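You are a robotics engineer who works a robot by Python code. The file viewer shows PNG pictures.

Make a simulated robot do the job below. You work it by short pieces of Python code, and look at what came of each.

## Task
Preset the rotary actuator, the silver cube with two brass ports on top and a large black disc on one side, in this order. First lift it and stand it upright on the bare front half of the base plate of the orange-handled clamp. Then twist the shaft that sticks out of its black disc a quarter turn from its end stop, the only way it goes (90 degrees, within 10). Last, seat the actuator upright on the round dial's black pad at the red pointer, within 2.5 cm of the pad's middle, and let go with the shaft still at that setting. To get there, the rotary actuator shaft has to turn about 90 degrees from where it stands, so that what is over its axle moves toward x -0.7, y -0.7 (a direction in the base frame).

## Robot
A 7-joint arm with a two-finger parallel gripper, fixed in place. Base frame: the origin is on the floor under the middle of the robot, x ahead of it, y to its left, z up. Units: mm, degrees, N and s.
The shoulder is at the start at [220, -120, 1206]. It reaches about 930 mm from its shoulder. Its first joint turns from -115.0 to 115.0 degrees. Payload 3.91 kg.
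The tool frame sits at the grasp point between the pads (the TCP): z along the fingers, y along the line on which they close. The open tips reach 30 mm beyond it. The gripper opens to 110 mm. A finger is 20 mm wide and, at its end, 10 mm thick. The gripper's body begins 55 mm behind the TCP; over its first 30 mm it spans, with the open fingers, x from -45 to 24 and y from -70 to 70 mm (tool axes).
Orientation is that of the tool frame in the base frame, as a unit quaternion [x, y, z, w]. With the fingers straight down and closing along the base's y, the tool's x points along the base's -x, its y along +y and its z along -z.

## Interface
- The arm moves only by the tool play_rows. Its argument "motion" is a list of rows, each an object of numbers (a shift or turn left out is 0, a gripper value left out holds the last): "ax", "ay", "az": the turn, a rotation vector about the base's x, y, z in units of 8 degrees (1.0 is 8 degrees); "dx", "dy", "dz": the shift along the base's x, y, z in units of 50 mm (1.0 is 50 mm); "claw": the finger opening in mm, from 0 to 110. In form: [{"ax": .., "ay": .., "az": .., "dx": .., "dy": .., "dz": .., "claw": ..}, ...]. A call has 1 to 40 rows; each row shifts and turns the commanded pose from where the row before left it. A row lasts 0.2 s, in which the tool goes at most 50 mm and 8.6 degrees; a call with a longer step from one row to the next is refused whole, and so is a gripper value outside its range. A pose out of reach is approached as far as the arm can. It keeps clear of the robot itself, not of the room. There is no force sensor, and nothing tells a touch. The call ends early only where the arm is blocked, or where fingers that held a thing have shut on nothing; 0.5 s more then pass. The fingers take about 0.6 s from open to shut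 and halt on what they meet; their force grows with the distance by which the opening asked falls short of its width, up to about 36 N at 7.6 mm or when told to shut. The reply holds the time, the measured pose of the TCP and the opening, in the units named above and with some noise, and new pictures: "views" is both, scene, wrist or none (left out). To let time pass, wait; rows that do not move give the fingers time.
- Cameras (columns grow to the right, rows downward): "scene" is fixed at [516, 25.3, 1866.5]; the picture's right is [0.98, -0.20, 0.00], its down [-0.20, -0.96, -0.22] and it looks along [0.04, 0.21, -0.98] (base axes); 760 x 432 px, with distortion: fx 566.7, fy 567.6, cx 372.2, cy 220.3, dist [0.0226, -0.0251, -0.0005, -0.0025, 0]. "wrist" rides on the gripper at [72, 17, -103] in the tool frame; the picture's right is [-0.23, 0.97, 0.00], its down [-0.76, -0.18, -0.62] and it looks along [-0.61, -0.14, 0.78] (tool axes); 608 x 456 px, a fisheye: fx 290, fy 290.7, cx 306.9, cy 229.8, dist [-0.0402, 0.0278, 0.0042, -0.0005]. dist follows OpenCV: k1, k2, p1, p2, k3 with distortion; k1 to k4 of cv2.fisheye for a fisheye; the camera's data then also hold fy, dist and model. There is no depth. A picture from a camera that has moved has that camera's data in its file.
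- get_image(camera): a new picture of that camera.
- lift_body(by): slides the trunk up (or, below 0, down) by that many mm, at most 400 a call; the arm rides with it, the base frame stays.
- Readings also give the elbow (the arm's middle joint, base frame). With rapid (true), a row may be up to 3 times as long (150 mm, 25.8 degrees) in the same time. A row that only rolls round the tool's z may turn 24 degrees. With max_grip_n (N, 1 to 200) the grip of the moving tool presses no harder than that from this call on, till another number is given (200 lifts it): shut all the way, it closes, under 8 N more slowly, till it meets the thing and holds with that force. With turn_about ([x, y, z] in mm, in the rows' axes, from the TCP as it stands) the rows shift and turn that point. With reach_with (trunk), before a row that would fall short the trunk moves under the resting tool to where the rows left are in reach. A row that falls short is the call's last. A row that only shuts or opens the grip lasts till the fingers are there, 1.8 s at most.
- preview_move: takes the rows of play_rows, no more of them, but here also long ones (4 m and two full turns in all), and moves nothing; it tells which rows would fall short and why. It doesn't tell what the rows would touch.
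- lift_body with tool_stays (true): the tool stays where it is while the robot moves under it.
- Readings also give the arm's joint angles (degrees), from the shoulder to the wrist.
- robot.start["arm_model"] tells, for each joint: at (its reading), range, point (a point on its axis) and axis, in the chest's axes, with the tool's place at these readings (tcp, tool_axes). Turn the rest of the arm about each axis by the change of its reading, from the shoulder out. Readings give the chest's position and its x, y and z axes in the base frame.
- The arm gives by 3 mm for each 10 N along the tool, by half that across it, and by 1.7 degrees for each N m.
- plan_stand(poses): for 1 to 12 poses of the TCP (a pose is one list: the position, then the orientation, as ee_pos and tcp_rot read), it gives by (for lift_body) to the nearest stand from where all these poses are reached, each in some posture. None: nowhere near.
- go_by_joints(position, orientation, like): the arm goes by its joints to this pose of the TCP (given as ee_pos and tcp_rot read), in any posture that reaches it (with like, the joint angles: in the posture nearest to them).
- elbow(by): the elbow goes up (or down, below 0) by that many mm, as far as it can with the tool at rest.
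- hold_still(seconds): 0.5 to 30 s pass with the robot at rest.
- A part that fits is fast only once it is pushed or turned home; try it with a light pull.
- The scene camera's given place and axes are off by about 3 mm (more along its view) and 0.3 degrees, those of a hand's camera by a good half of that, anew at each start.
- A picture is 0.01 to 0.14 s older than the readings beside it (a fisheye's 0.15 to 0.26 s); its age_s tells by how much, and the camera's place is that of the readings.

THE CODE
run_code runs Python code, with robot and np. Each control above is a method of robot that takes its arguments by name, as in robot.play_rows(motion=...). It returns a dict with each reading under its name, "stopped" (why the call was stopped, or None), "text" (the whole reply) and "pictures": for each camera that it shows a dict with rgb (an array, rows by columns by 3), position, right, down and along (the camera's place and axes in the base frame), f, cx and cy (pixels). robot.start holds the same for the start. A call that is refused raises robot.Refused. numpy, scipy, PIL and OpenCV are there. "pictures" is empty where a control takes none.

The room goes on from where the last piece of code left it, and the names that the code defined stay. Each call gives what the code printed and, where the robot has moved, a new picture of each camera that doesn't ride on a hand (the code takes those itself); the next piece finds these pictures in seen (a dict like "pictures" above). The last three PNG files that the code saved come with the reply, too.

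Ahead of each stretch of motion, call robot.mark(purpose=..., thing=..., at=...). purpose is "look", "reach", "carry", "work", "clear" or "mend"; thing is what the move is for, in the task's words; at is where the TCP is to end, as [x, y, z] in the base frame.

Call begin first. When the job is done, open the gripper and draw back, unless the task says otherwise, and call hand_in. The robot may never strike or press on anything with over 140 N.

Request:
begin()

```text
The code runs in /workdir/runs/start0.
time: 0.0
ee_pos: [477.5, 60.6, 1265.7]
tcp_rot: [0.0, 1.0, 0.0, -0.001]
width: 110.0
joint angles: [-28.3, -6.4, 6.4, 123.0, 0.8, 63.4, 34.3]
elbow: [213.5, -121.3, 1588.6]
trunk travel left (down, up): [-781.0, 209.0]
chest position: [221.0, 0.1, 1205.0]
chest axes: [[1.0, 0.0002, -0.0006], [-0.0002, 1.0, 0.0003], [0.0006, -0.0003, 1.0]]
at 0 s; pictures: scene
```

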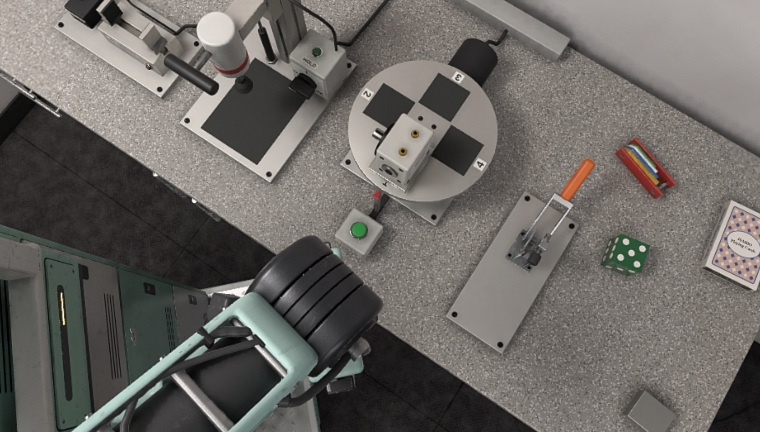

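```python
import cv2, json
from PIL import Image
s=robot.start
print({k:v for k,v in s.items() if k not in('pictures',)})
for k,v in s['pictures'].items(): print(k,{a:b for a,b in v.items() if a!='rgb'})
r=robot.get_image(camera='scene'); sc0=r['pictures']['scene']
r=robot.get_image(camera='wrist'); w0=r['pictures']['wrist']
print({a:b for a,b in w0.items() if a!='rgb'})
def crop(p,box,k,name):
    im=Image.fromarray(p['rgb'] if isinstance(p,dict) else p).crop(box); im=im.resize((im.width*k,im.height*k),Image.BICUBIC); im.save(name)
crop(sc0,(330,50,510,250),5,'a.png')
crop(w0,(0,0,608,456),2,'w.png')
crop(sc0,(0,0,760,432),2,'s.png')
```

```text
{'stopped': None, 'text': 'time: 0.0\nee_pos: [477.5, 60.6, 1265.7]\ntcp_rot: [0.0, 1.0, 0.0, -0.001]\nwidth: 110.0\njoint angles: [-28.3, -6.4, 6.4, 123.0, 0.8, 63.4, 34.3]\nelbow: [213.5, -121.3, 1588.6]\ntrunk travel left (down, up): [-781.0, 209.0]\nchest position: [221.0, 0.1, 1205.0]\nchest axes: [[1.0, 0.0002, -0.0006], [-0.0002, 1.0, 0.0003], [0.0006, -0.0003, 1.0]]', 'time': 0.0, 'ee_pos': [477.5, 60.6, 1265.7], 'tcp_rot': [0.0, 1.0, 0.0, -0.001], 'width': 110.0, 'joint angles': [-28.3, -6.4, 6.4, 123.0, 0.8, 63.4, 34.3], 'elbow': [213.5, -121.3, 1588.6], 'trunk travel left (down, up)': [-781.0, 209.0], 'chest position': [221.0, 0.1, 1205.0], 'chest axes': [[1.0, 0.0002, -0.0006], [-0.0002, 1.0, 0.0003], [0.0006, -0.0003, 1.0]], 'arm_model': {'at': [-28.27, -6.44, 6.4, 122.96, 0.79, 63.44, 34.27], 'range': [[-112.0, 112.0], [-18.0, 155.0], [-147.0, 147.0], [2.0, 147.0], [-164.0, 164.0], [-115.0, 115.0], [-172.0, 172.0]], 'point': [[-0.7, -119.6, -99.6], [-0.7, -119.6, 0.4], [-12.1, -125.6, 114.1], [-7.6, -118.2, 383.8], [86.2, -53.7, 369.4], [256.3, 62.2, 266.6], [256.4, 62.2, 196.6]], 'axis': [[0.0006, -0.0003, -1.0],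 [-0.4736, 0.8807, -0.0006], [-0.0994, -0.0528, 0.9936], [-0.5683, 0.8227, -0.0131], [0.7394, 0.5036, -0.4468], [-0.5632, 0.8263, -0.0008], [0.0007, -0.0005, -1.0]], 'slides': [False, False, False, False, False, False, False], 'tcp': [256.5, 62.1, 61.6], 'tool_axes': [[-1.0, -0.0002, -0.0007], [-0.0002, 1.0, -0.0005], [0.0007, -0.0005, -1.0]]}}
scene {'position': array([ 516. ,   25.3, 1866.5]), 'right': array([ 0.9795, -0.2014,  0.    ]), 'down': array([-0.1966, -0.9562, -0.2166]), 'along': array([ 0.0436,  0.2122, -0.9763]), 'f': 566.7, 'cx': 372.2, 'cy': 220.3, 'fy': 567.6, 'dist': array([ 0.0226, -0.0251, -0.0005, -0.0025,  0.    ]), 'model': 'radial', 'age_s': 0.127}
wrist {'position': array([ 404.8,   79. , 1368.8]), 'right': array([2.267e-01, 9.739e-01, 5.000e-04]), 'down': array([ 0.7622, -0.1777,  0.6225]), 'along': array([ 0.6063, -0.1407, -0.7826]), 'f': 290.0, 'cx': 306.9, 'cy': 229.8, 'fy': 290.7, 'dist': array([-0.0402,  0.0278,  0.0042, -0.0005]), 'model': 'fisheye', 'age_s': 0.198}
{'position': array([ 404.8,   79. , 1368.8]), 'right': array([2.267e-01, 9.739e-01, 5.000e-04]), 'down': array([ 0.7622, -0.1777,  0.6225]), 'along': array([ 0.6063, -0.1407, -0.7826]), 'f': 290.0, 'cx': 306.9, 'cy': 229.8, 'fy': 290.7, 'dist': array([-0.0402,  0.0278,  0.0042, -0.0005]), 'model': 'fisheye', 'age_s': 0.198}
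at 0 s; pictures: a.png, w.png, s.png
```

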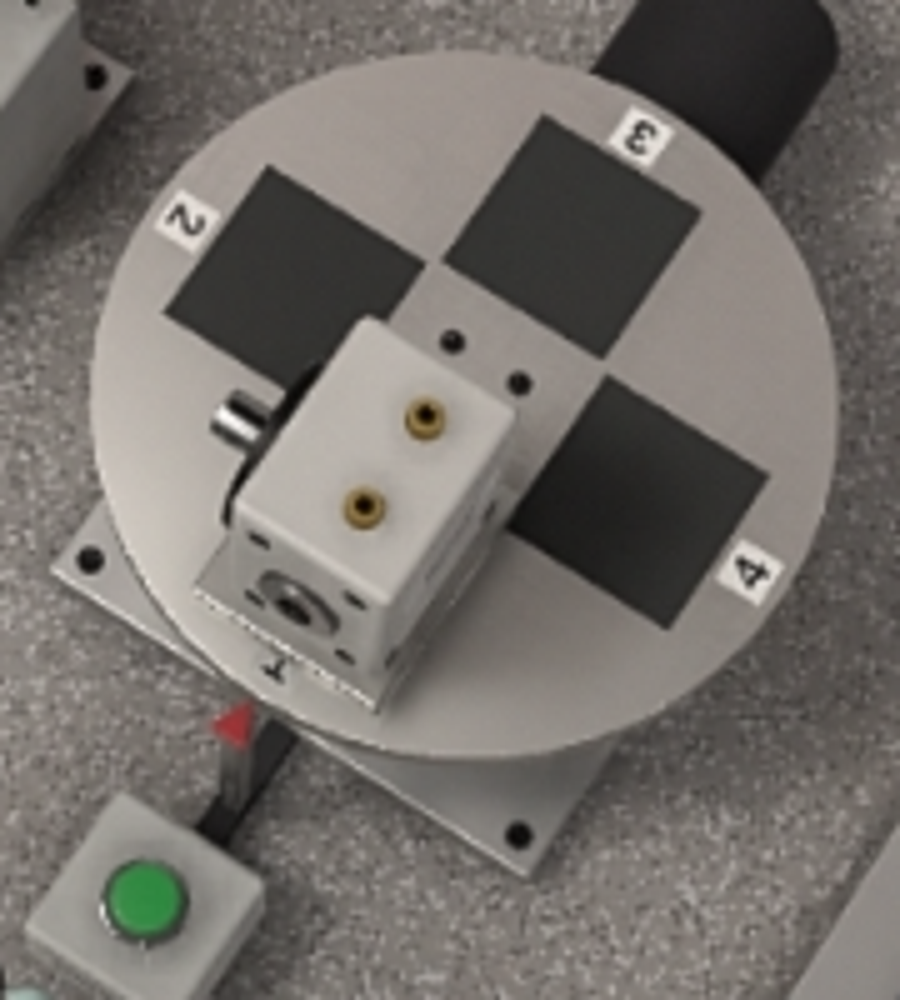

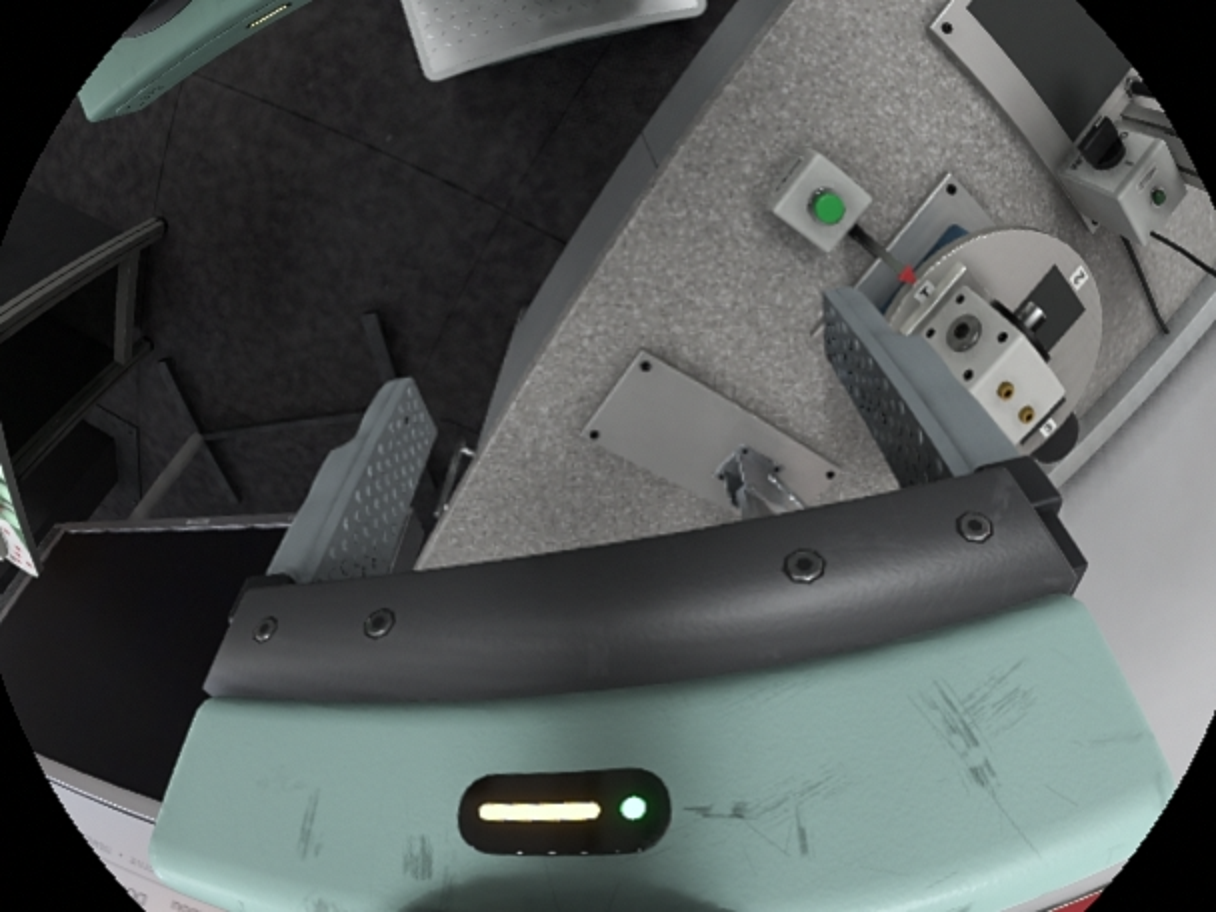

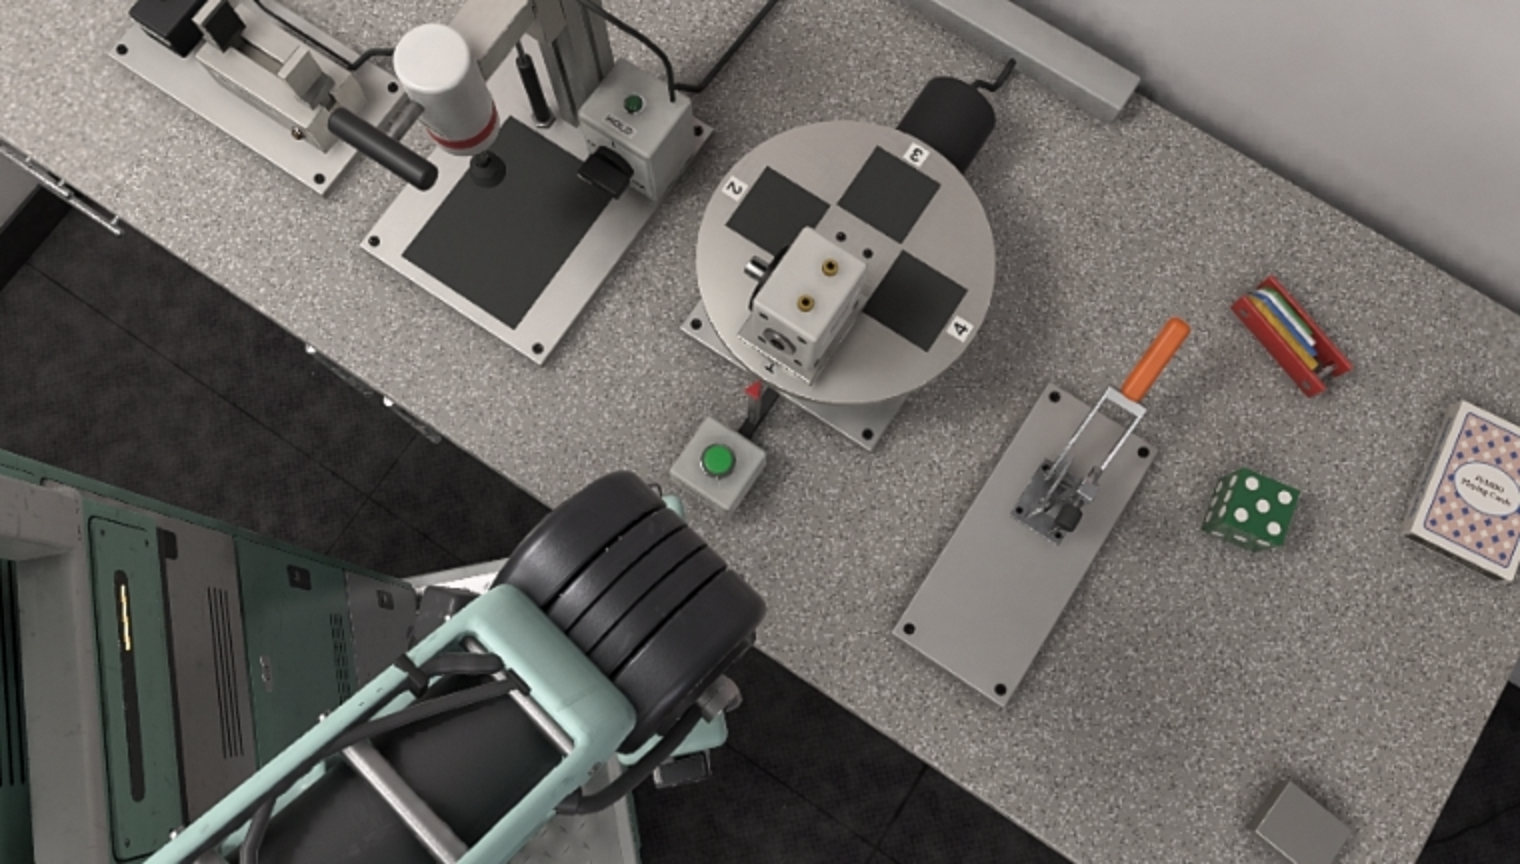

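```python
from scipy.spatial.transform import Rotation as Rot
def Kof(p): return np.array([[p['f'],0,p['cx']],[0,p['fy'],p['cy']],[0,0,1.]])
def Rof(p):
    M=np.array([p['right'],p['down'],p['along']]).T
    u,_,vt=np.linalg.svd(M); return u@vt
def ray(p,uv):
    pt=np.array([[uv]],float)
    if p['model']=='fisheye': n=cv2.fisheye.undistortPoints(pt,Kof(p),np.array(p['dist']))[0,0]
    else: n=cv2.undistortPoints(pt,Kof(p),np.array(p['dist']))[0,0]
    d=Rof(p)@np.array([n[0],n[1],1]); return np.array(p['position'],float),d/np.linalg.norm(d)
def proj(p,X):
    X=np.atleast_2d(np.array(X,float)); c=(X-p['position'])@Rof(p)
    if p['model']=='fisheye': return cv2.fisheye.projectPoints(c[None],np.zeros(3),np.zeros(3),Kof(p),np.array(p['dist']))[0][0]
    return cv2.projectPoints(c,np.zeros(3),np.zeros(3),Kof(p),np.array(p['dist']))[0][:,0]
def onz(p,uv,z):
    o,d=ray(p,uv); return o+d*(z-o[2])/d[2]
def tri(*obs):
    A=np.zeros((3,3));b=np.zeros(3);rs=[]
    for p,uv in obs:
        o,d=ray(p,uv);M=np.eye(3)-np.outer(d,d);A+=M;b+=M@o;rs.append((o,d))
    X=np.linalg.solve(A,b); return X.round(1),[round(float(np.linalg.norm(np.cross(X-o,d))),1) for o,d in rs]
def avg(cam,n=8):
    ps=[robot.get_image(camera=cam)['pictures'][cam] for i in range(n)]
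    p=dict(ps[-1]); p['rgb']=np.mean([q['rgb'] for q in ps],0).round().astype(np.uint8)
    for k in('position','right','down','along'): p[k]=np.mean([q[k] for q in ps],0)
    return p
def cp(box,k): return lambda x,y:(box[0]+(x+.5)/k-.5,box[1]+(y+.5)/k-.5)
sc0=avg('scene');w0=avg('wrist')
crop(w0,(420,90,570,240),7,'w.png')
crop(sc0,(355,100,455,210),10,'a.png')
crop(sc0,(430,150,610,360),5,'s.png')
```

```text
at 0 s; pictures: w.png, a.png, s.png
```

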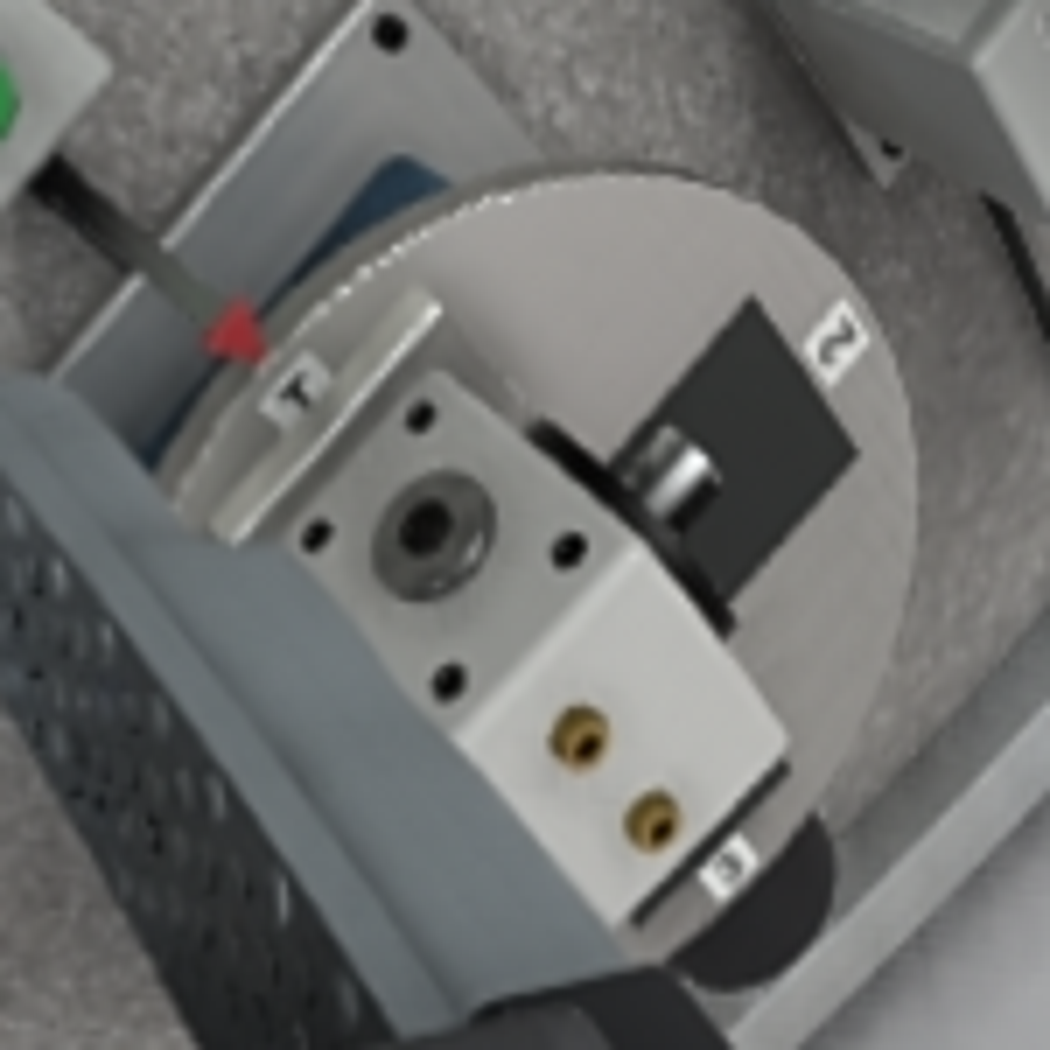

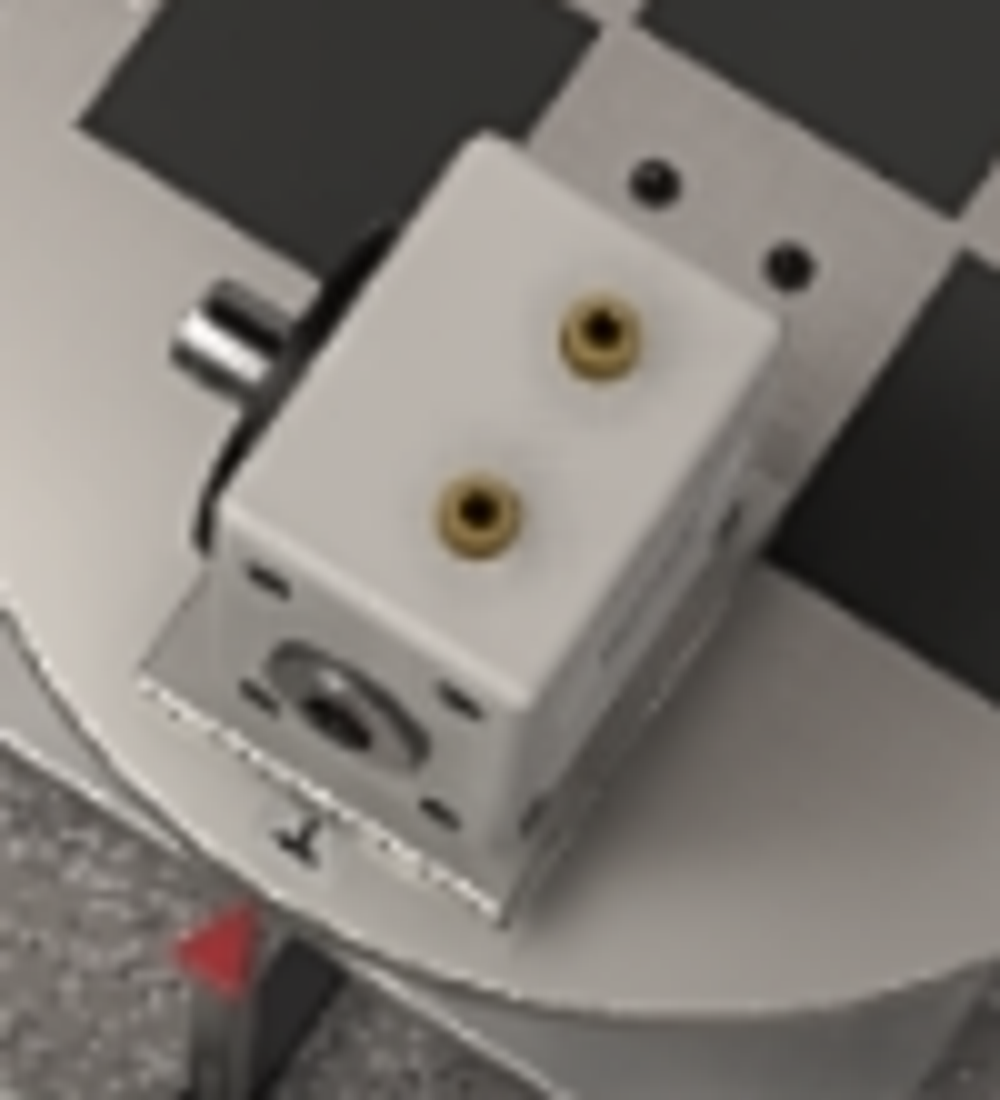

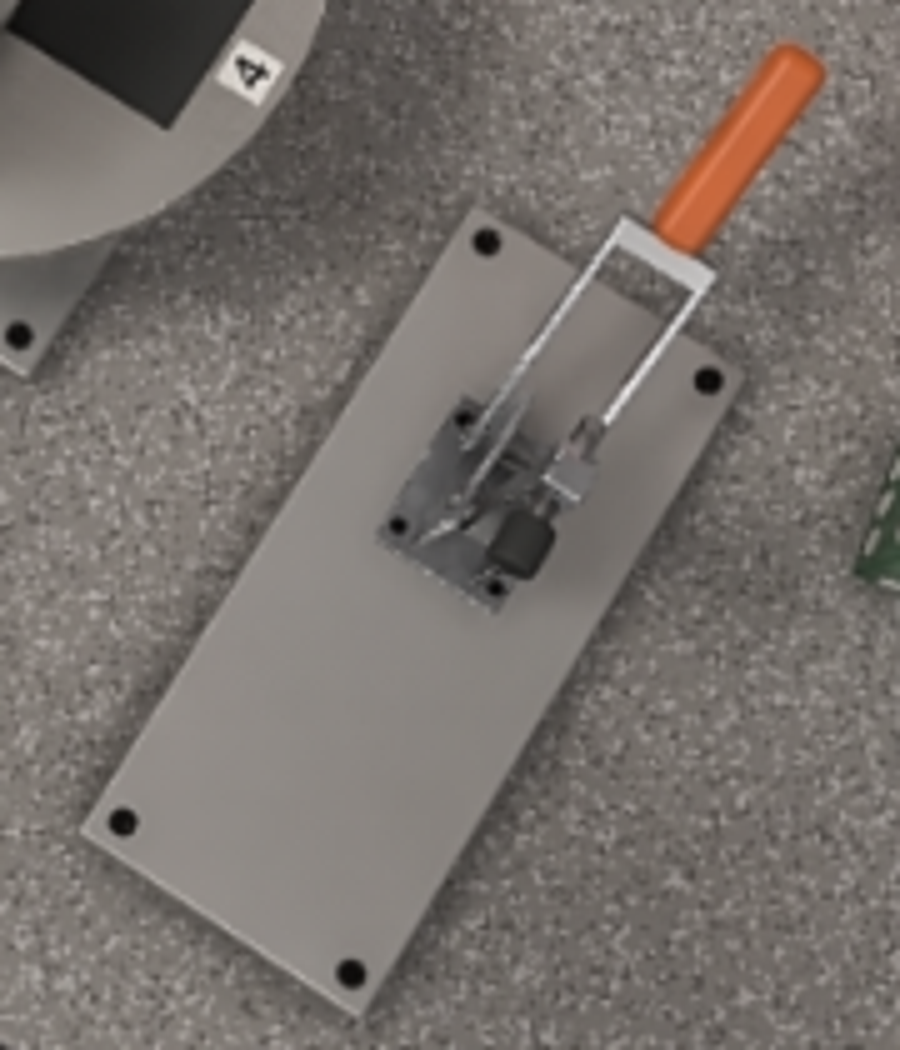

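```python
W=cp((420,90),7);A=cp((355,100),10);S=cp((430,150),5);W2=cp((0,0),2);A5=cp((330,50),5)
pts={'port1':(A(478,510),W(588,745)),'port2':(A(602,328),W(659,829)),
'topFL':(A(222,503),W(637,550)),'topBL':(A(482,128),W(790,745)),
'scrTL':(A(268,580),W(568,549)),'scrTR':(A(461,700),W(449,682)),'scrBL':(A(260,695),W(420,416)),'scrBR':(A(440,813),W(316,536)),
'footFL':(A(140,682),W(440,308)),
'pad2a':(A5(165,313),W(752,296)),'pad2b':(A5(269,165),W(858,453)),
'lab2':(A5(186,220),W(836,343)),'lab3':(A5(640,138),W(728,868)),'lab1':(A(300,840),W(296,394)),
'ptr':(A(220,955),W(237,335)),'dialscrew':(A5(90,560),W(389,33)),'btn':(A5(145,899),W2(828,208)),
'plFL':(S(122,822),W2(645,366)),'plFR':(S(351,973),W2(594,434)),'plBL':(S(486,241),W2(830,475)),
'shaftend':(A(197,320),W(697,452))}
P={}
for k,(a,b) in pts.items():
    P[k],e=tri((sc0,a),(w0,b)); print(k,P[k],e)
```

```text
port1 [ 610.3  281.8 1109.1] [2.5, 2.5]
port2 [ 633.4  304.7 1108.8] [2.3, 2.3]
topFL [ 575.9  292.2 1101.7] [2.1, 2.1]
topBL [ 623.5  339.7 1104.3] [2.6, 2.6]
scrTL [ 580.6  283.7 1090.9] [2.6, 2.6]
scrTR [ 604.5  260.3 1090.9] [2.1, 2.1]
scrBL [ 581.   284.9 1032.1] [2.1, 2.1]
scrBR [ 604.3  260.4 1033.2] [1.9, 1.9]
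footFL [ 563.3  294.8 1020.8] [3.0, 3.0]
pad2a [ 572.8  391.8 1009.9] [3.3, 3.3]
pad2b [ 616.3  435.3 1010.6] [3.3, 3.3]
lab2 [ 586.   421.5 1010.6] [2.9, 2.9]
lab3 [ 737.9  419.9 1011.1] [2.8, 2.8]
lab1 [ 584.4  267.5 1008.2] [1.9, 1.9]
ptr [ 568.   251.2 1011.4] [2.1, 2.1]
dialscrew [535.9 348.1 909. ] [2.4, 2.4]
btn [531.5 216.  945.5] [1.2, 1.2]
plFL [659.8  48.7 912.1] [0.4, 0.4]
plFR [721.9 -14.2 913.4] [0.6, 0.6]
plBL [829.3 218.2 914.8] [1.1, 1.1]
shaftend [ 580.4  335.3 1063.2] [3.0, 3.0]
at 0 s; pictures: none, as the robot has not moved
```

```python
U=np.array([1,1,0])/2**.5;V=np.array([-1,1,0])/2**.5;Z=np.array([0,0,1.])
B=np.array([U,V,Z]).T
uv=lambda X:(np.array(X)@B).round(1)
xyz=lambda a:B@np.array(a,float)
for k in P: print(k,uv(P[k]))
for n,q in dict(FL=(222,503),BL=(482,128),BR=(783,318),FR=(527,706)).items(): print('top',n,uv(onz(sc0,A(*q),1102)))
for n,q in dict(FL=(140,682),FR=(503,917)).items(): print('foot',n,uv(onz(sc0,A(*q),1020)))
for n,q in dict(a=(165,313),b=(269,165),c=(426,263),d=(443,260),e=(545,114),f=(702,211),g=(604,360),h=(609,374),i=(769,474),j=(667,629),k=(507,528)).items(): print('pad',n,uv(onz(sc0,A5(*q),1010)))
for n,q in dict(FL=(82,829),FR=(360,1016),BR=(745,370),BL=(477,205),cFL=(378,535),cFR=(500,612)).items(): print('plate',n,uv(onz(sc0,S(*q),912)))
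for q in [(760,650),(1060,855),(550,508)]: print('edge',uv(onz(sc0,W2(*q),900)))
crop(w0,(280,160,440,280),7,'w.png')
crop(sc0,(490,170,600,280),9,'s.png')
```

```text
port1 [ 630.8 -232.3 1109.1]
port2 [ 663.3 -232.4 1108.8]
topFL [ 613.8 -200.6 1101.7]
topBL [ 681.1 -200.7 1104.3]
scrTL [ 611.2 -209.9 1090.9]
scrTR [ 611.5 -243.4 1090.9]
scrBL [ 612.3 -209.4 1032.1]
scrBR [ 611.4 -243.2 1033.2]
footFL [ 606.8 -189.9 1020.8]
pad2a [ 682.1 -128.  1009.9]
pad2b [ 743.6 -128.  1010.6]
lab2 [ 712.4 -116.3 1010.6]
lab3 [ 818.7 -224.9 1011.1]
lab1 [ 602.4 -224.1 1008.2]
ptr [ 579.3 -224.  1011.4]
dialscrew [ 625.1 -132.8  909. ]
btn [ 528.6 -223.1  945.5]
plFL [ 501.  -432.1  912.1]
plFR [ 500.4 -520.5  913.4]
plBL [ 740.7 -432.1  914.8]
shaftend [ 647.5 -173.3 1063.2]
top FL [ 613.4 -202.8 1102. ]
top BL [ 681.6 -202.9 1102. ]
top BR [ 680.9 -254.6 1102. ]
top FR [ 611.9 -255.1 1102. ]
foot FL [ 606.5 -192.7 1020. ]
foot FR [ 605.8 -260.5 1020. ]
pad a [ 682.  -131.3 1010. ]
pad b [ 743.7 -131.2 1010. ]
pad c [ 743.  -192.4 1010. ]
pad d [ 747.  -196.5 1010. ]
pad e [ 808.7 -197.  1010. ]
pad f [ 807.8 -257.8 1010. ]
pad g [ 746.4 -258.2 1010. ]
pad h [ 743.2 -262.1 1010. ]
pad i [ 742.4 -322.5 1010. ]
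pad j [ 680.6 -322.1 1010. ]
pad k [ 681.2 -262.3 1010. ]
plate FL [ 492.1 -422.   912. ]
plate FR [ 490.9 -530.   912. ]
plate BR [ 750.4 -530.7  912. ]
plate BL [ 750.6 -424.1  912. ]
plate cFL [ 631.4 -454.2  912. ]
plate cFR [ 631.4 -502.   912. ]
edge [ 419.2 -338.2  900. ]
edge [ 416.7 -629.6  900. ]
edge [ 420.3 -121.3  900. ]
at 0 s; pictures: w.png, s.png
```

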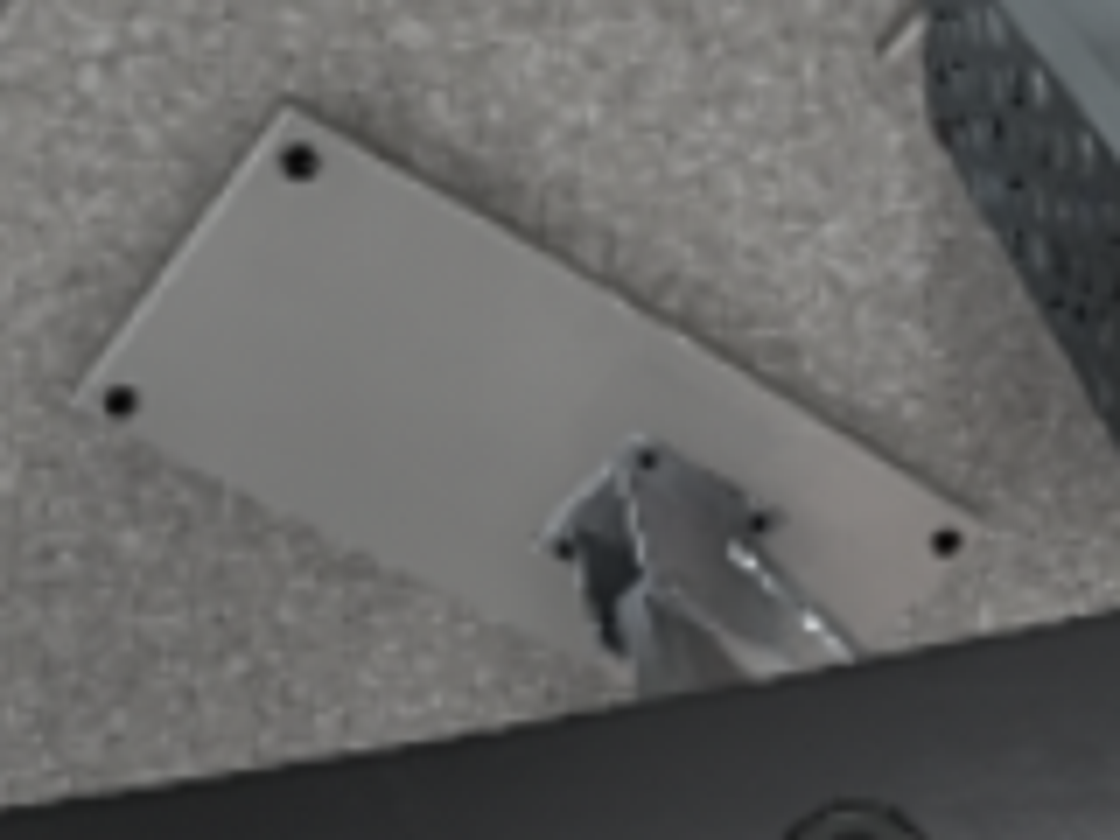

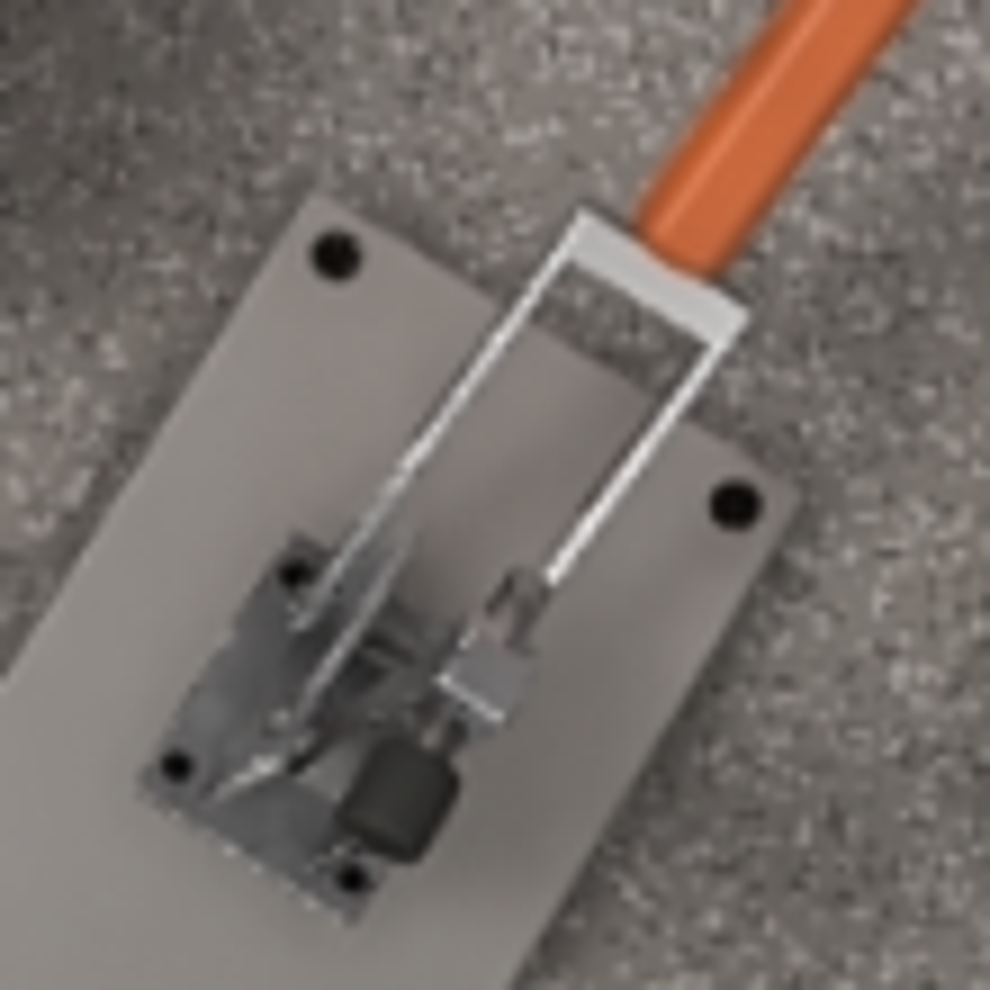

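```python
def onplane(p,q,n,c):
    o,d=ray(p,q); return o+d*(c-o@n)/(d@n)
S9=cp((490,170),9)
for n,q in dict(rub=(378,850),blk=(487,675),yoke=(660,270)).items(): print(n,uv(onplane(sc0,S9(*q),V,-477.5)))
print('hand',uv(onplane(sc0,S(800,55),V,-477.5)))
R0=Rot.from_matrix(np.array([V,U,-Z]).T)
print(R0.as_quat())
def Rt(t): return Rot.from_rotvec(V*np.radians(t))*R0   # t>0: wrist leans to +u
state=dict(robot.start)
def cur(): return np.array(state['ee_pos']),Rot.from_quat(state['tcp_rot'])
def mkrow(p0,r0,p1,r1,claw=None):
    d=(p1-p0)/50;a=np.degrees((r1*r0.inv()).as_rotvec())/8
    row=dict(dx=float(d[0]),dy=float(d[1]),dz=float(d[2]),ax=float(a[0]),ay=float(a[1]),az=float(a[2]))
    if claw is not None: row['claw']=float(claw)
    return row
def prev(ps):
    p,r=cur();rows=[]
    for q,s in ps: rows.append(mkrow(p,r,q,s));p,r=q,s
    print(robot.preview_move(motion=rows)['text'])
ps=[(xyz([647,-227,1180]),R0),(xyz([647,-227,1090]),R0),(xyz([647,-227,1150]),R0),(xyz([550,-477,1150]),R0),(xyz([550,-477,990]),R0),(xyz([550,-430,970]),Rt(25)),(xyz([550,-430,970]),Rt(-20)),(xyz([550,-430,970]),Rt(-45)),(xyz([550,-430,970]),Rt(-65))]
prev(ps)
print(robot.plan_stand(poses=[list(map(float,q))+list(map(float,s.as_quat())) for q,s in ps])['text'])
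```

```text
rub [ 609.5 -477.5 1041.5]
blk [ 643.4 -477.5 1044.8]
yoke [ 745.9 -477.5  978. ]
hand [ 813.4 -477.5 1006.5]
[ 0.38268343  0.92387953  0.         -0.        ]
every row is in reach
by: 100.0
at 0 s; pictures: scene
```

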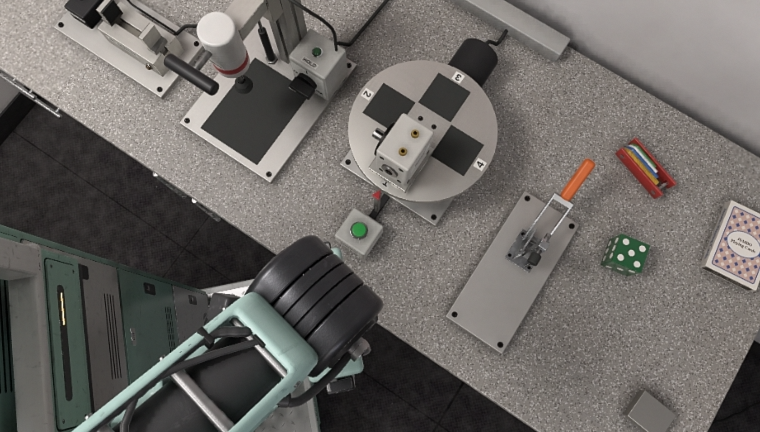

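```python
def ease(t): return t*t*(3-2*t)
cmd=[np.array(robot.start['ee_pos']),Rot.from_quat(robot.start['tcp_rot'])]
def rows_of(poses,claws=None):
    p,r=cmd;rows=[]
    for i,(q,s) in enumerate(poses):
        rows.append(mkrow(p,r,q,s,None if claws is None else claws[i]));p,r=q,s
    return rows
def play(poses,claws=None,**kw):
    global state
    rows=rows_of(poses,claws)
    state=robot.play_rows(motion=rows,**kw)
    cmd[0],cmd[1]=poses[-1]
    p,r=cur()
    print('stopped',state['stopped'],'t',state['time'],'uvz',uv(p),'err',uv(p-cmd[0]),'rerr',(np.degrees((r*cmd[1].inv()).as_rotvec())@B).round(2),'w',state['width'],state['joint angles'],state['chest position'])
def line(q,s,n=None,v=32,w=5.5):
    p,r=cmd;rv=(s*r.inv()).as_rotvec()
    if n is None: n=max(2,int(np.ceil(max(np.linalg.norm(q-p)/v,np.degrees(np.linalg.norm(rv))/w))))
    return [(p+(q-p)*ease((i+1)/n),Rot.from_rotvec(rv*ease((i+1)/n))*r) for i in range(n)]
q=xyz([647,-227,1160])
robot.mark(purpose='reach',thing='rotary actuator',at=[float(a) for a in xyz([647,-227,1100])])
play(line(q,R0))
w1=avg('wrist');crop(w1,(0,0,608,456),2,'w.png')
```

```text
stopped None t 3.2 uvz [ 648.2 -225.4 1160.7] err [1.2 1.6 0.7] rerr [-0.26  0.02  0.08] w 110.0 [-43.4, 36.7, 5.0, 80.8, -3.7, 62.7, 94.1] [221.4, 0.6, 1204.9]
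at 3 s; pictures: scene, w.png
```

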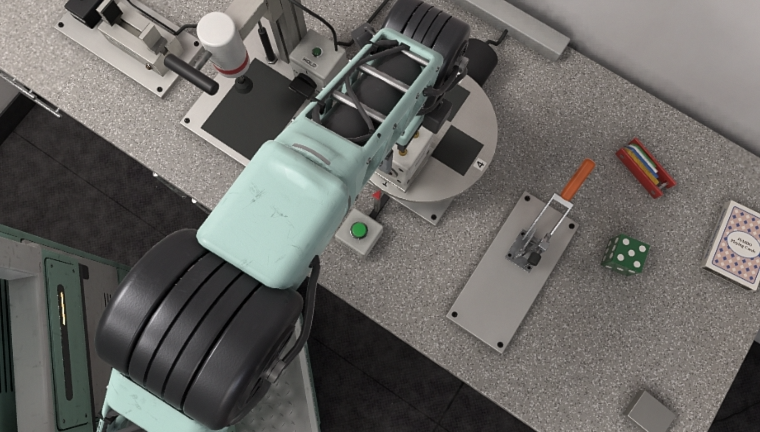

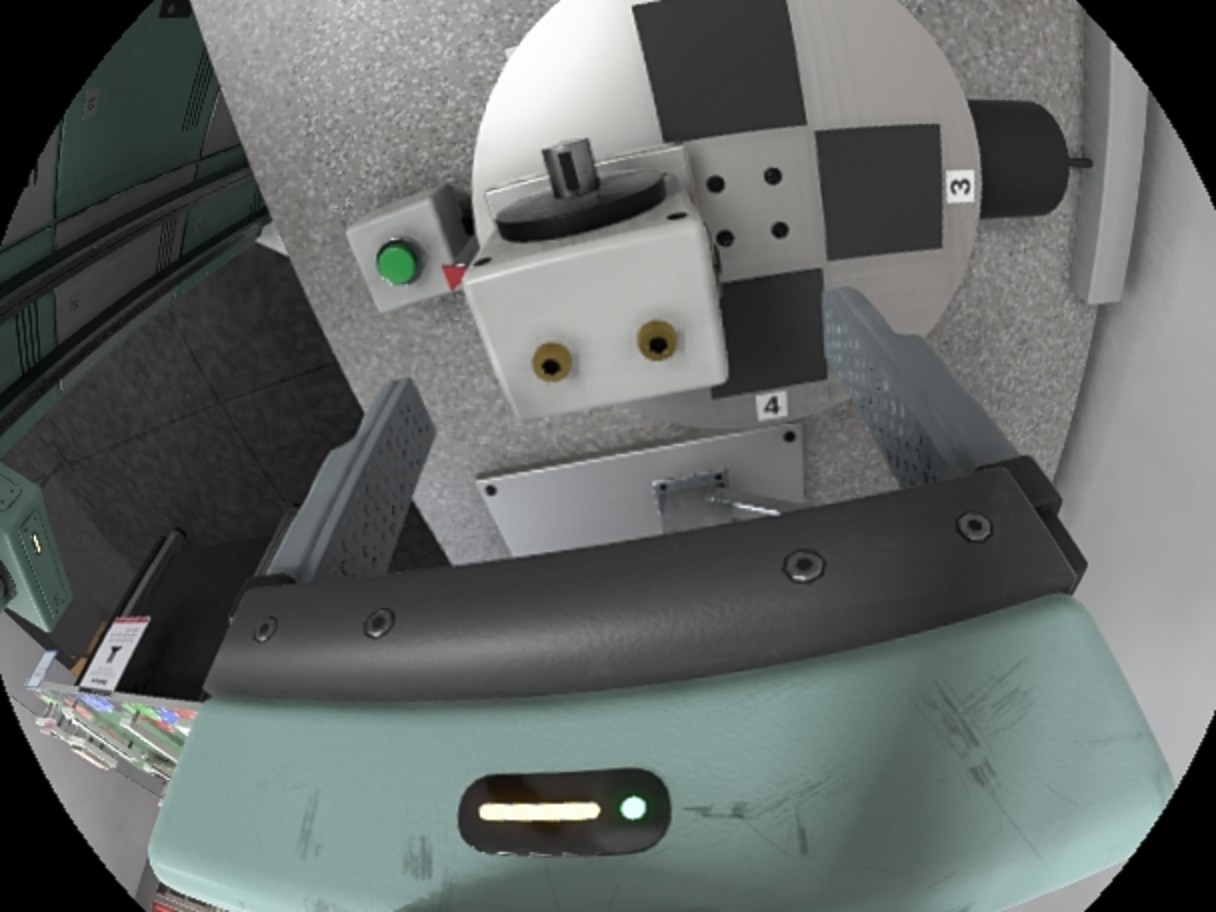

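```python
crop(w1,(220,55,380,215),7,'w.png')
crop(w1,(300,0,500,230),5,'w2.png')
```

```text
at 3 s; pictures: w.png, w2.png
```

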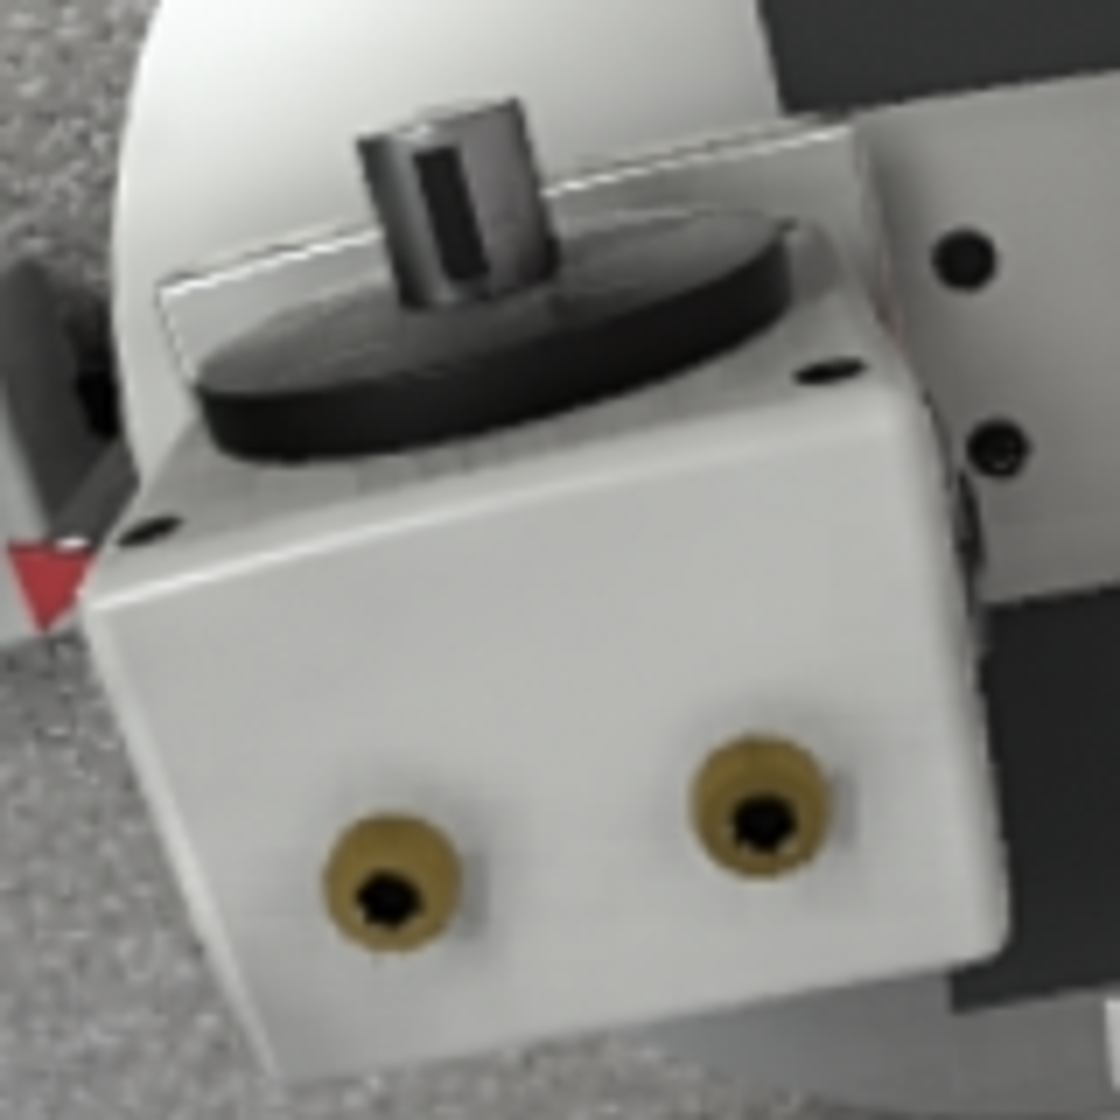

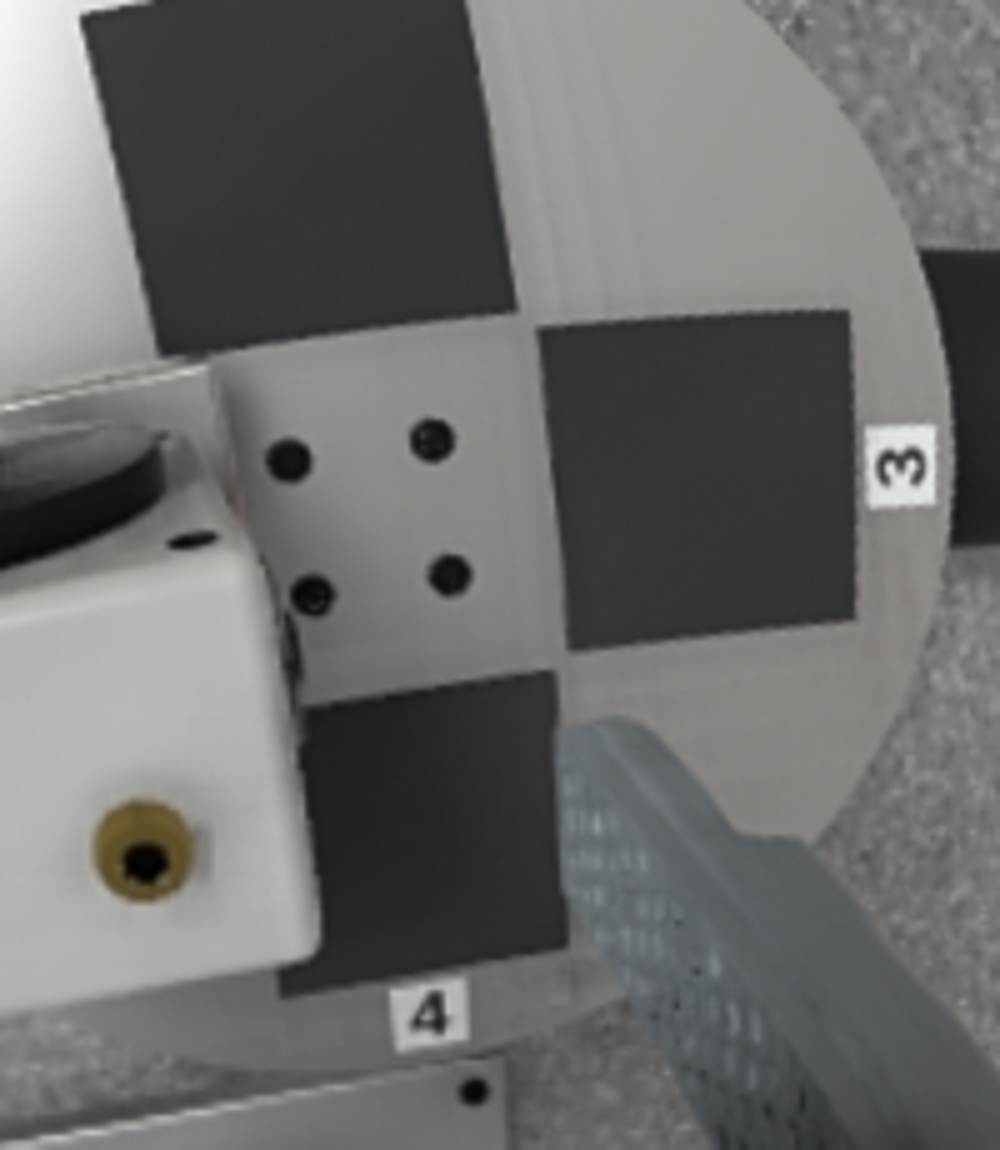

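```python
from scipy.optimize import least_squares
X7=cp((220,55),7);X5=cp((300,0),5);W7=cp((280,160),7)
views={'s':sc0,'w0':w0,'w1':w1}
obs={k:{'s':a,'w0':b} for k,(a,b) in pts.items() if k not in('shaftend','topFL','topBL','ptr')}
obs['plFL']['w0']=W7(298,161);obs['plFR']['w0']=W7(119,401);obs['plBL']['w0']=W7(945,541)
obs['port1']['w1']=X7(388,899);obs['port2']['w1']=X7(764,823)
obs['pad2a']['w1']=X5(81,15);obs['lab3']['w1']=X5(900,465);obs['btn']['w1']=W2(396,264)
obs['plFL']['w1']=W2(490.5,490);obs['plBL']['w1']=X5(473,1091);obs['footFL']['w1']=X7(159,294)
for n,a,b in [('c',(426,263),(517,310)),('d',(443,260),(538,326)),('e',(545,114),(850,310)),('f',(702,211),(856,618)),('g',(604,360),(568,652)),('h',(609,374),(555,670)),('i',(769,474),(568,946)),('j',(667,629),(280,998)),('l4',(751,571),(430,1014))]:
    obs['pad'+n]={'s':A5(*a),'w1':X5(*b)}
obs['hub1']={'s':A(655,183),'w1':X5(432,440)};obs['hub2']={'s':A(789,267),'w1':X5(450,574)}
def corr(p,x):
    R=Rof(p);q=dict(p);q['position']=p['position']+R@x[:3];R2=R@Rot.from_rotvec(np.radians(x[3:6])).as_matrix()
    q['right'],q['down'],q['along']=R2.T;return q
def BA():
    global CS,CW,VV,PP
    ks=list(obs);ws=[k for k in views if k[0]=='w']
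    X0=np.array([tri(*[(views[v],o) for v,o in obs[k].items()])[0] for k in ks])
    n=12+6*len(ws)
    def cams(x):
        c={k:corr(views[k],x[:6]) for k in views if k[0]=='s'}
        for i,k in enumerate(ws): c[k]=corr(views[k],x[6:12]+x[12+6*i:18+6*i])
        return c
    sig=np.array([2.5,2.5,4,.25,.25,.25]+[1.5,1.5,2,.17,.17,.17]+[.4,.4,.4,.06,.06,.06]*len(ws))
    def f(x):
        c=cams(x);X=x[n:].reshape(-1,3);res=[x[:n]/sig]
        for v in c:
            I=[i for i,k in enumerate(ks) if v in obs[k]]
            if I: res.append(((proj(c[v],X[I])-np.array([obs[ks[i]][v] for i in I]))/.3).ravel())
        return np.concatenate(res)
    s=least_squares(f,np.r_[np.zeros(n),X0.ravel()],loss='soft_l1',f_scale=2)
    CS,CW=s.x[:6],s.x[6:12];VV=cams(s.x);PP=dict(zip(ks,s.x[n:].reshape(-1,3)))
    sd=np.sqrt(np.diag(np.linalg.inv(s.jac.T@s.jac)))
    print('scene',CS.round(2),'wrist',CW.round(2),'sd',sd[6:12].round(2),'rms px',(.3*np.sqrt(np.mean(s.fun[n:]**2))).round(2))
BA()
for k in PP: print(k,uv(PP[k]))
c=VV['w1']
zt=PP['port1'][2]-7
for n,q in dict(FL=(84,603),BL=(915,405),BR=(1010,955),FR=(277,1085)).items(): print('top',n,uv(onz(c,X7(*q),zt)))
for n,q,a in [('FL',(84,603),(222,503)),('BL',(912,405),(482,128)),('BR',(1010,955),(783,318)),('FR',(277,1085),(527,706))]: print('top tri',n,uv(tri((c,X7(*q)),(VV['s'],A(*a)))[0]))
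for n,q in dict(a=(357,138),b=(521,97),c=(403,300),d=(560,262),e=(195,385),f=(788,232),g=(215,445),h=(792,298)).items(): print('shaft',n,uv(onz(c,X7(*q),1062)))
for n,q in dict(a=(436,148),b=(468,277)).items(): print('key',n,uv(onz(c,X7(*q),1070)))
```

```text
scene [-2.31 -0.14 -3.08  0.01 -0.09 -0.18] wrist [ 0.25  0.83  2.41 -0.05  0.08  0.16] sd [1.04 1.5  1.87 0.13 0.11 0.13] rms px 0.1
port1 [ 627.2 -231.9 1114.9]
port2 [ 659.1 -232.1 1114.8]
scrTL [ 607.3 -209.9 1097.7]
scrTR [ 607.4 -242.9 1097.8]
scrBL [ 607.6 -209.6 1041.6]
scrBR [ 606.8 -242.7 1042.7]
footFL [ 602.6 -190.5 1030. ]
pad2a [ 677.9 -128.9 1017.4]
pad2b [ 739.2 -128.6 1017.5]
lab2 [ 708.1 -117.2 1017.8]
lab3 [ 814.3 -224.2 1017.3]
lab1 [ 597.5 -224.1 1019.2]
dialscrew [ 619.4 -134.9  923.5]
btn [ 523.2 -223.5  964.2]
plFL [ 499.  -428.7  922.1]
plFR [ 498.9 -516.4  922. ]
plBL [ 736.2 -429.   922.6]
padc [ 738.8 -189.9 1018.1]
padd [ 742.9 -193.4 1016.2]
pade [ 804.6 -193.8 1016.7]
padf [ 803.4 -254.5 1018.3]
padg [ 741.8 -255.  1017.4]
padh [ 739.3 -258.8 1016.2]
padi [ 738.4 -319.1 1018. ]
padj [ 676.9 -319.  1018.3]
padl4 [ 708.  -330.9 1016.5]
hub1 [ 720.4 -211.3 1018.2]
hub2 [ 720.6 -236.7 1017.3]
top FL [ 608.8 -201.8 1107.9]
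top BL [ 677.8 -201.5 1107.9]
top BR [ 678.2 -253.7 1107.9]
top FR [ 609.5 -252.2 1107.9]
top tri FL [ 609.6 -200.9 1110.4]
top tri BL [ 677.3 -200.7 1110.2]
top tri BR [ 677.4 -252.  1109.8]
top tri FR [ 609.2 -252.5 1107.3]
shaft a [ 634.6 -175.6 1062. ]
shaft b [ 650.9 -175.7 1062. ]
shaft c [ 634.5 -193.1 1062. ]
shaft d [ 650.5 -193.1 1062. ]
shaft e [ 611.7 -196.  1062. ]
shaft f [ 672.9 -194.9 1062. ]
shaft g [ 611.7 -202.9 1062. ]
shaft h [ 671.9 -201.8 1062. ]
key a [ 642.6 -177.7 1070. ]
key b [ 642.2 -190.9 1070. ]
at 3 s; pictures: none, as the robot has not moved
```

```python
from PIL import ImageDraw
def overlay(p,box,k,lines,name):
    im=Image.fromarray(p['rgb']).crop(box); im=im.resize((im.width*k,im.height*k),Image.BICUBIC);d=ImageDraw.Draw(im)
    for L,col in lines:
        L=np.array(L,float)
        if len(L)>1: L=np.concatenate([np.linspace(L[i],L[i+1],6) for i in range(len(L)-1)])
        q=(proj(p,L)-box[:2]+.5)*k-.5
        if len(q)>1: d.line([tuple(a) for a in q],fill=col,width=1)
        else: d.ellipse([q[0,0]-3,q[0,1]-3,q[0,0]+3,q[0,1]+3],outline=col)
    im.save(name)
p,r=cur();T=lambda a:p+r.apply(a)
print('cam in tool',r.inv().apply(w1['position']-p),r.inv().apply(VV['w1']['position']-p))
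L=[]
for s in(1,-1):
    L.append(([T([10,55*s,-30]),T([10,55*s,30]),T([-10,55*s,30]),T([-10,55*s,-30])],'red'))
    L.append(([T([0,55*s,30]),T([0,55*s,-30])],'yellow'))
overlay(VV['w1'],(140,170,240,300),8,L,'w.png');overlay(VV['w1'],(400,130,510,260),8,L,'w2.png')
```

```text
cam in tool [  72.56071811   16.11718157 -103.62991192] [  70.38245949   15.82231288 -102.16522321]
at 3 s; pictures: w.png, w2.png
```

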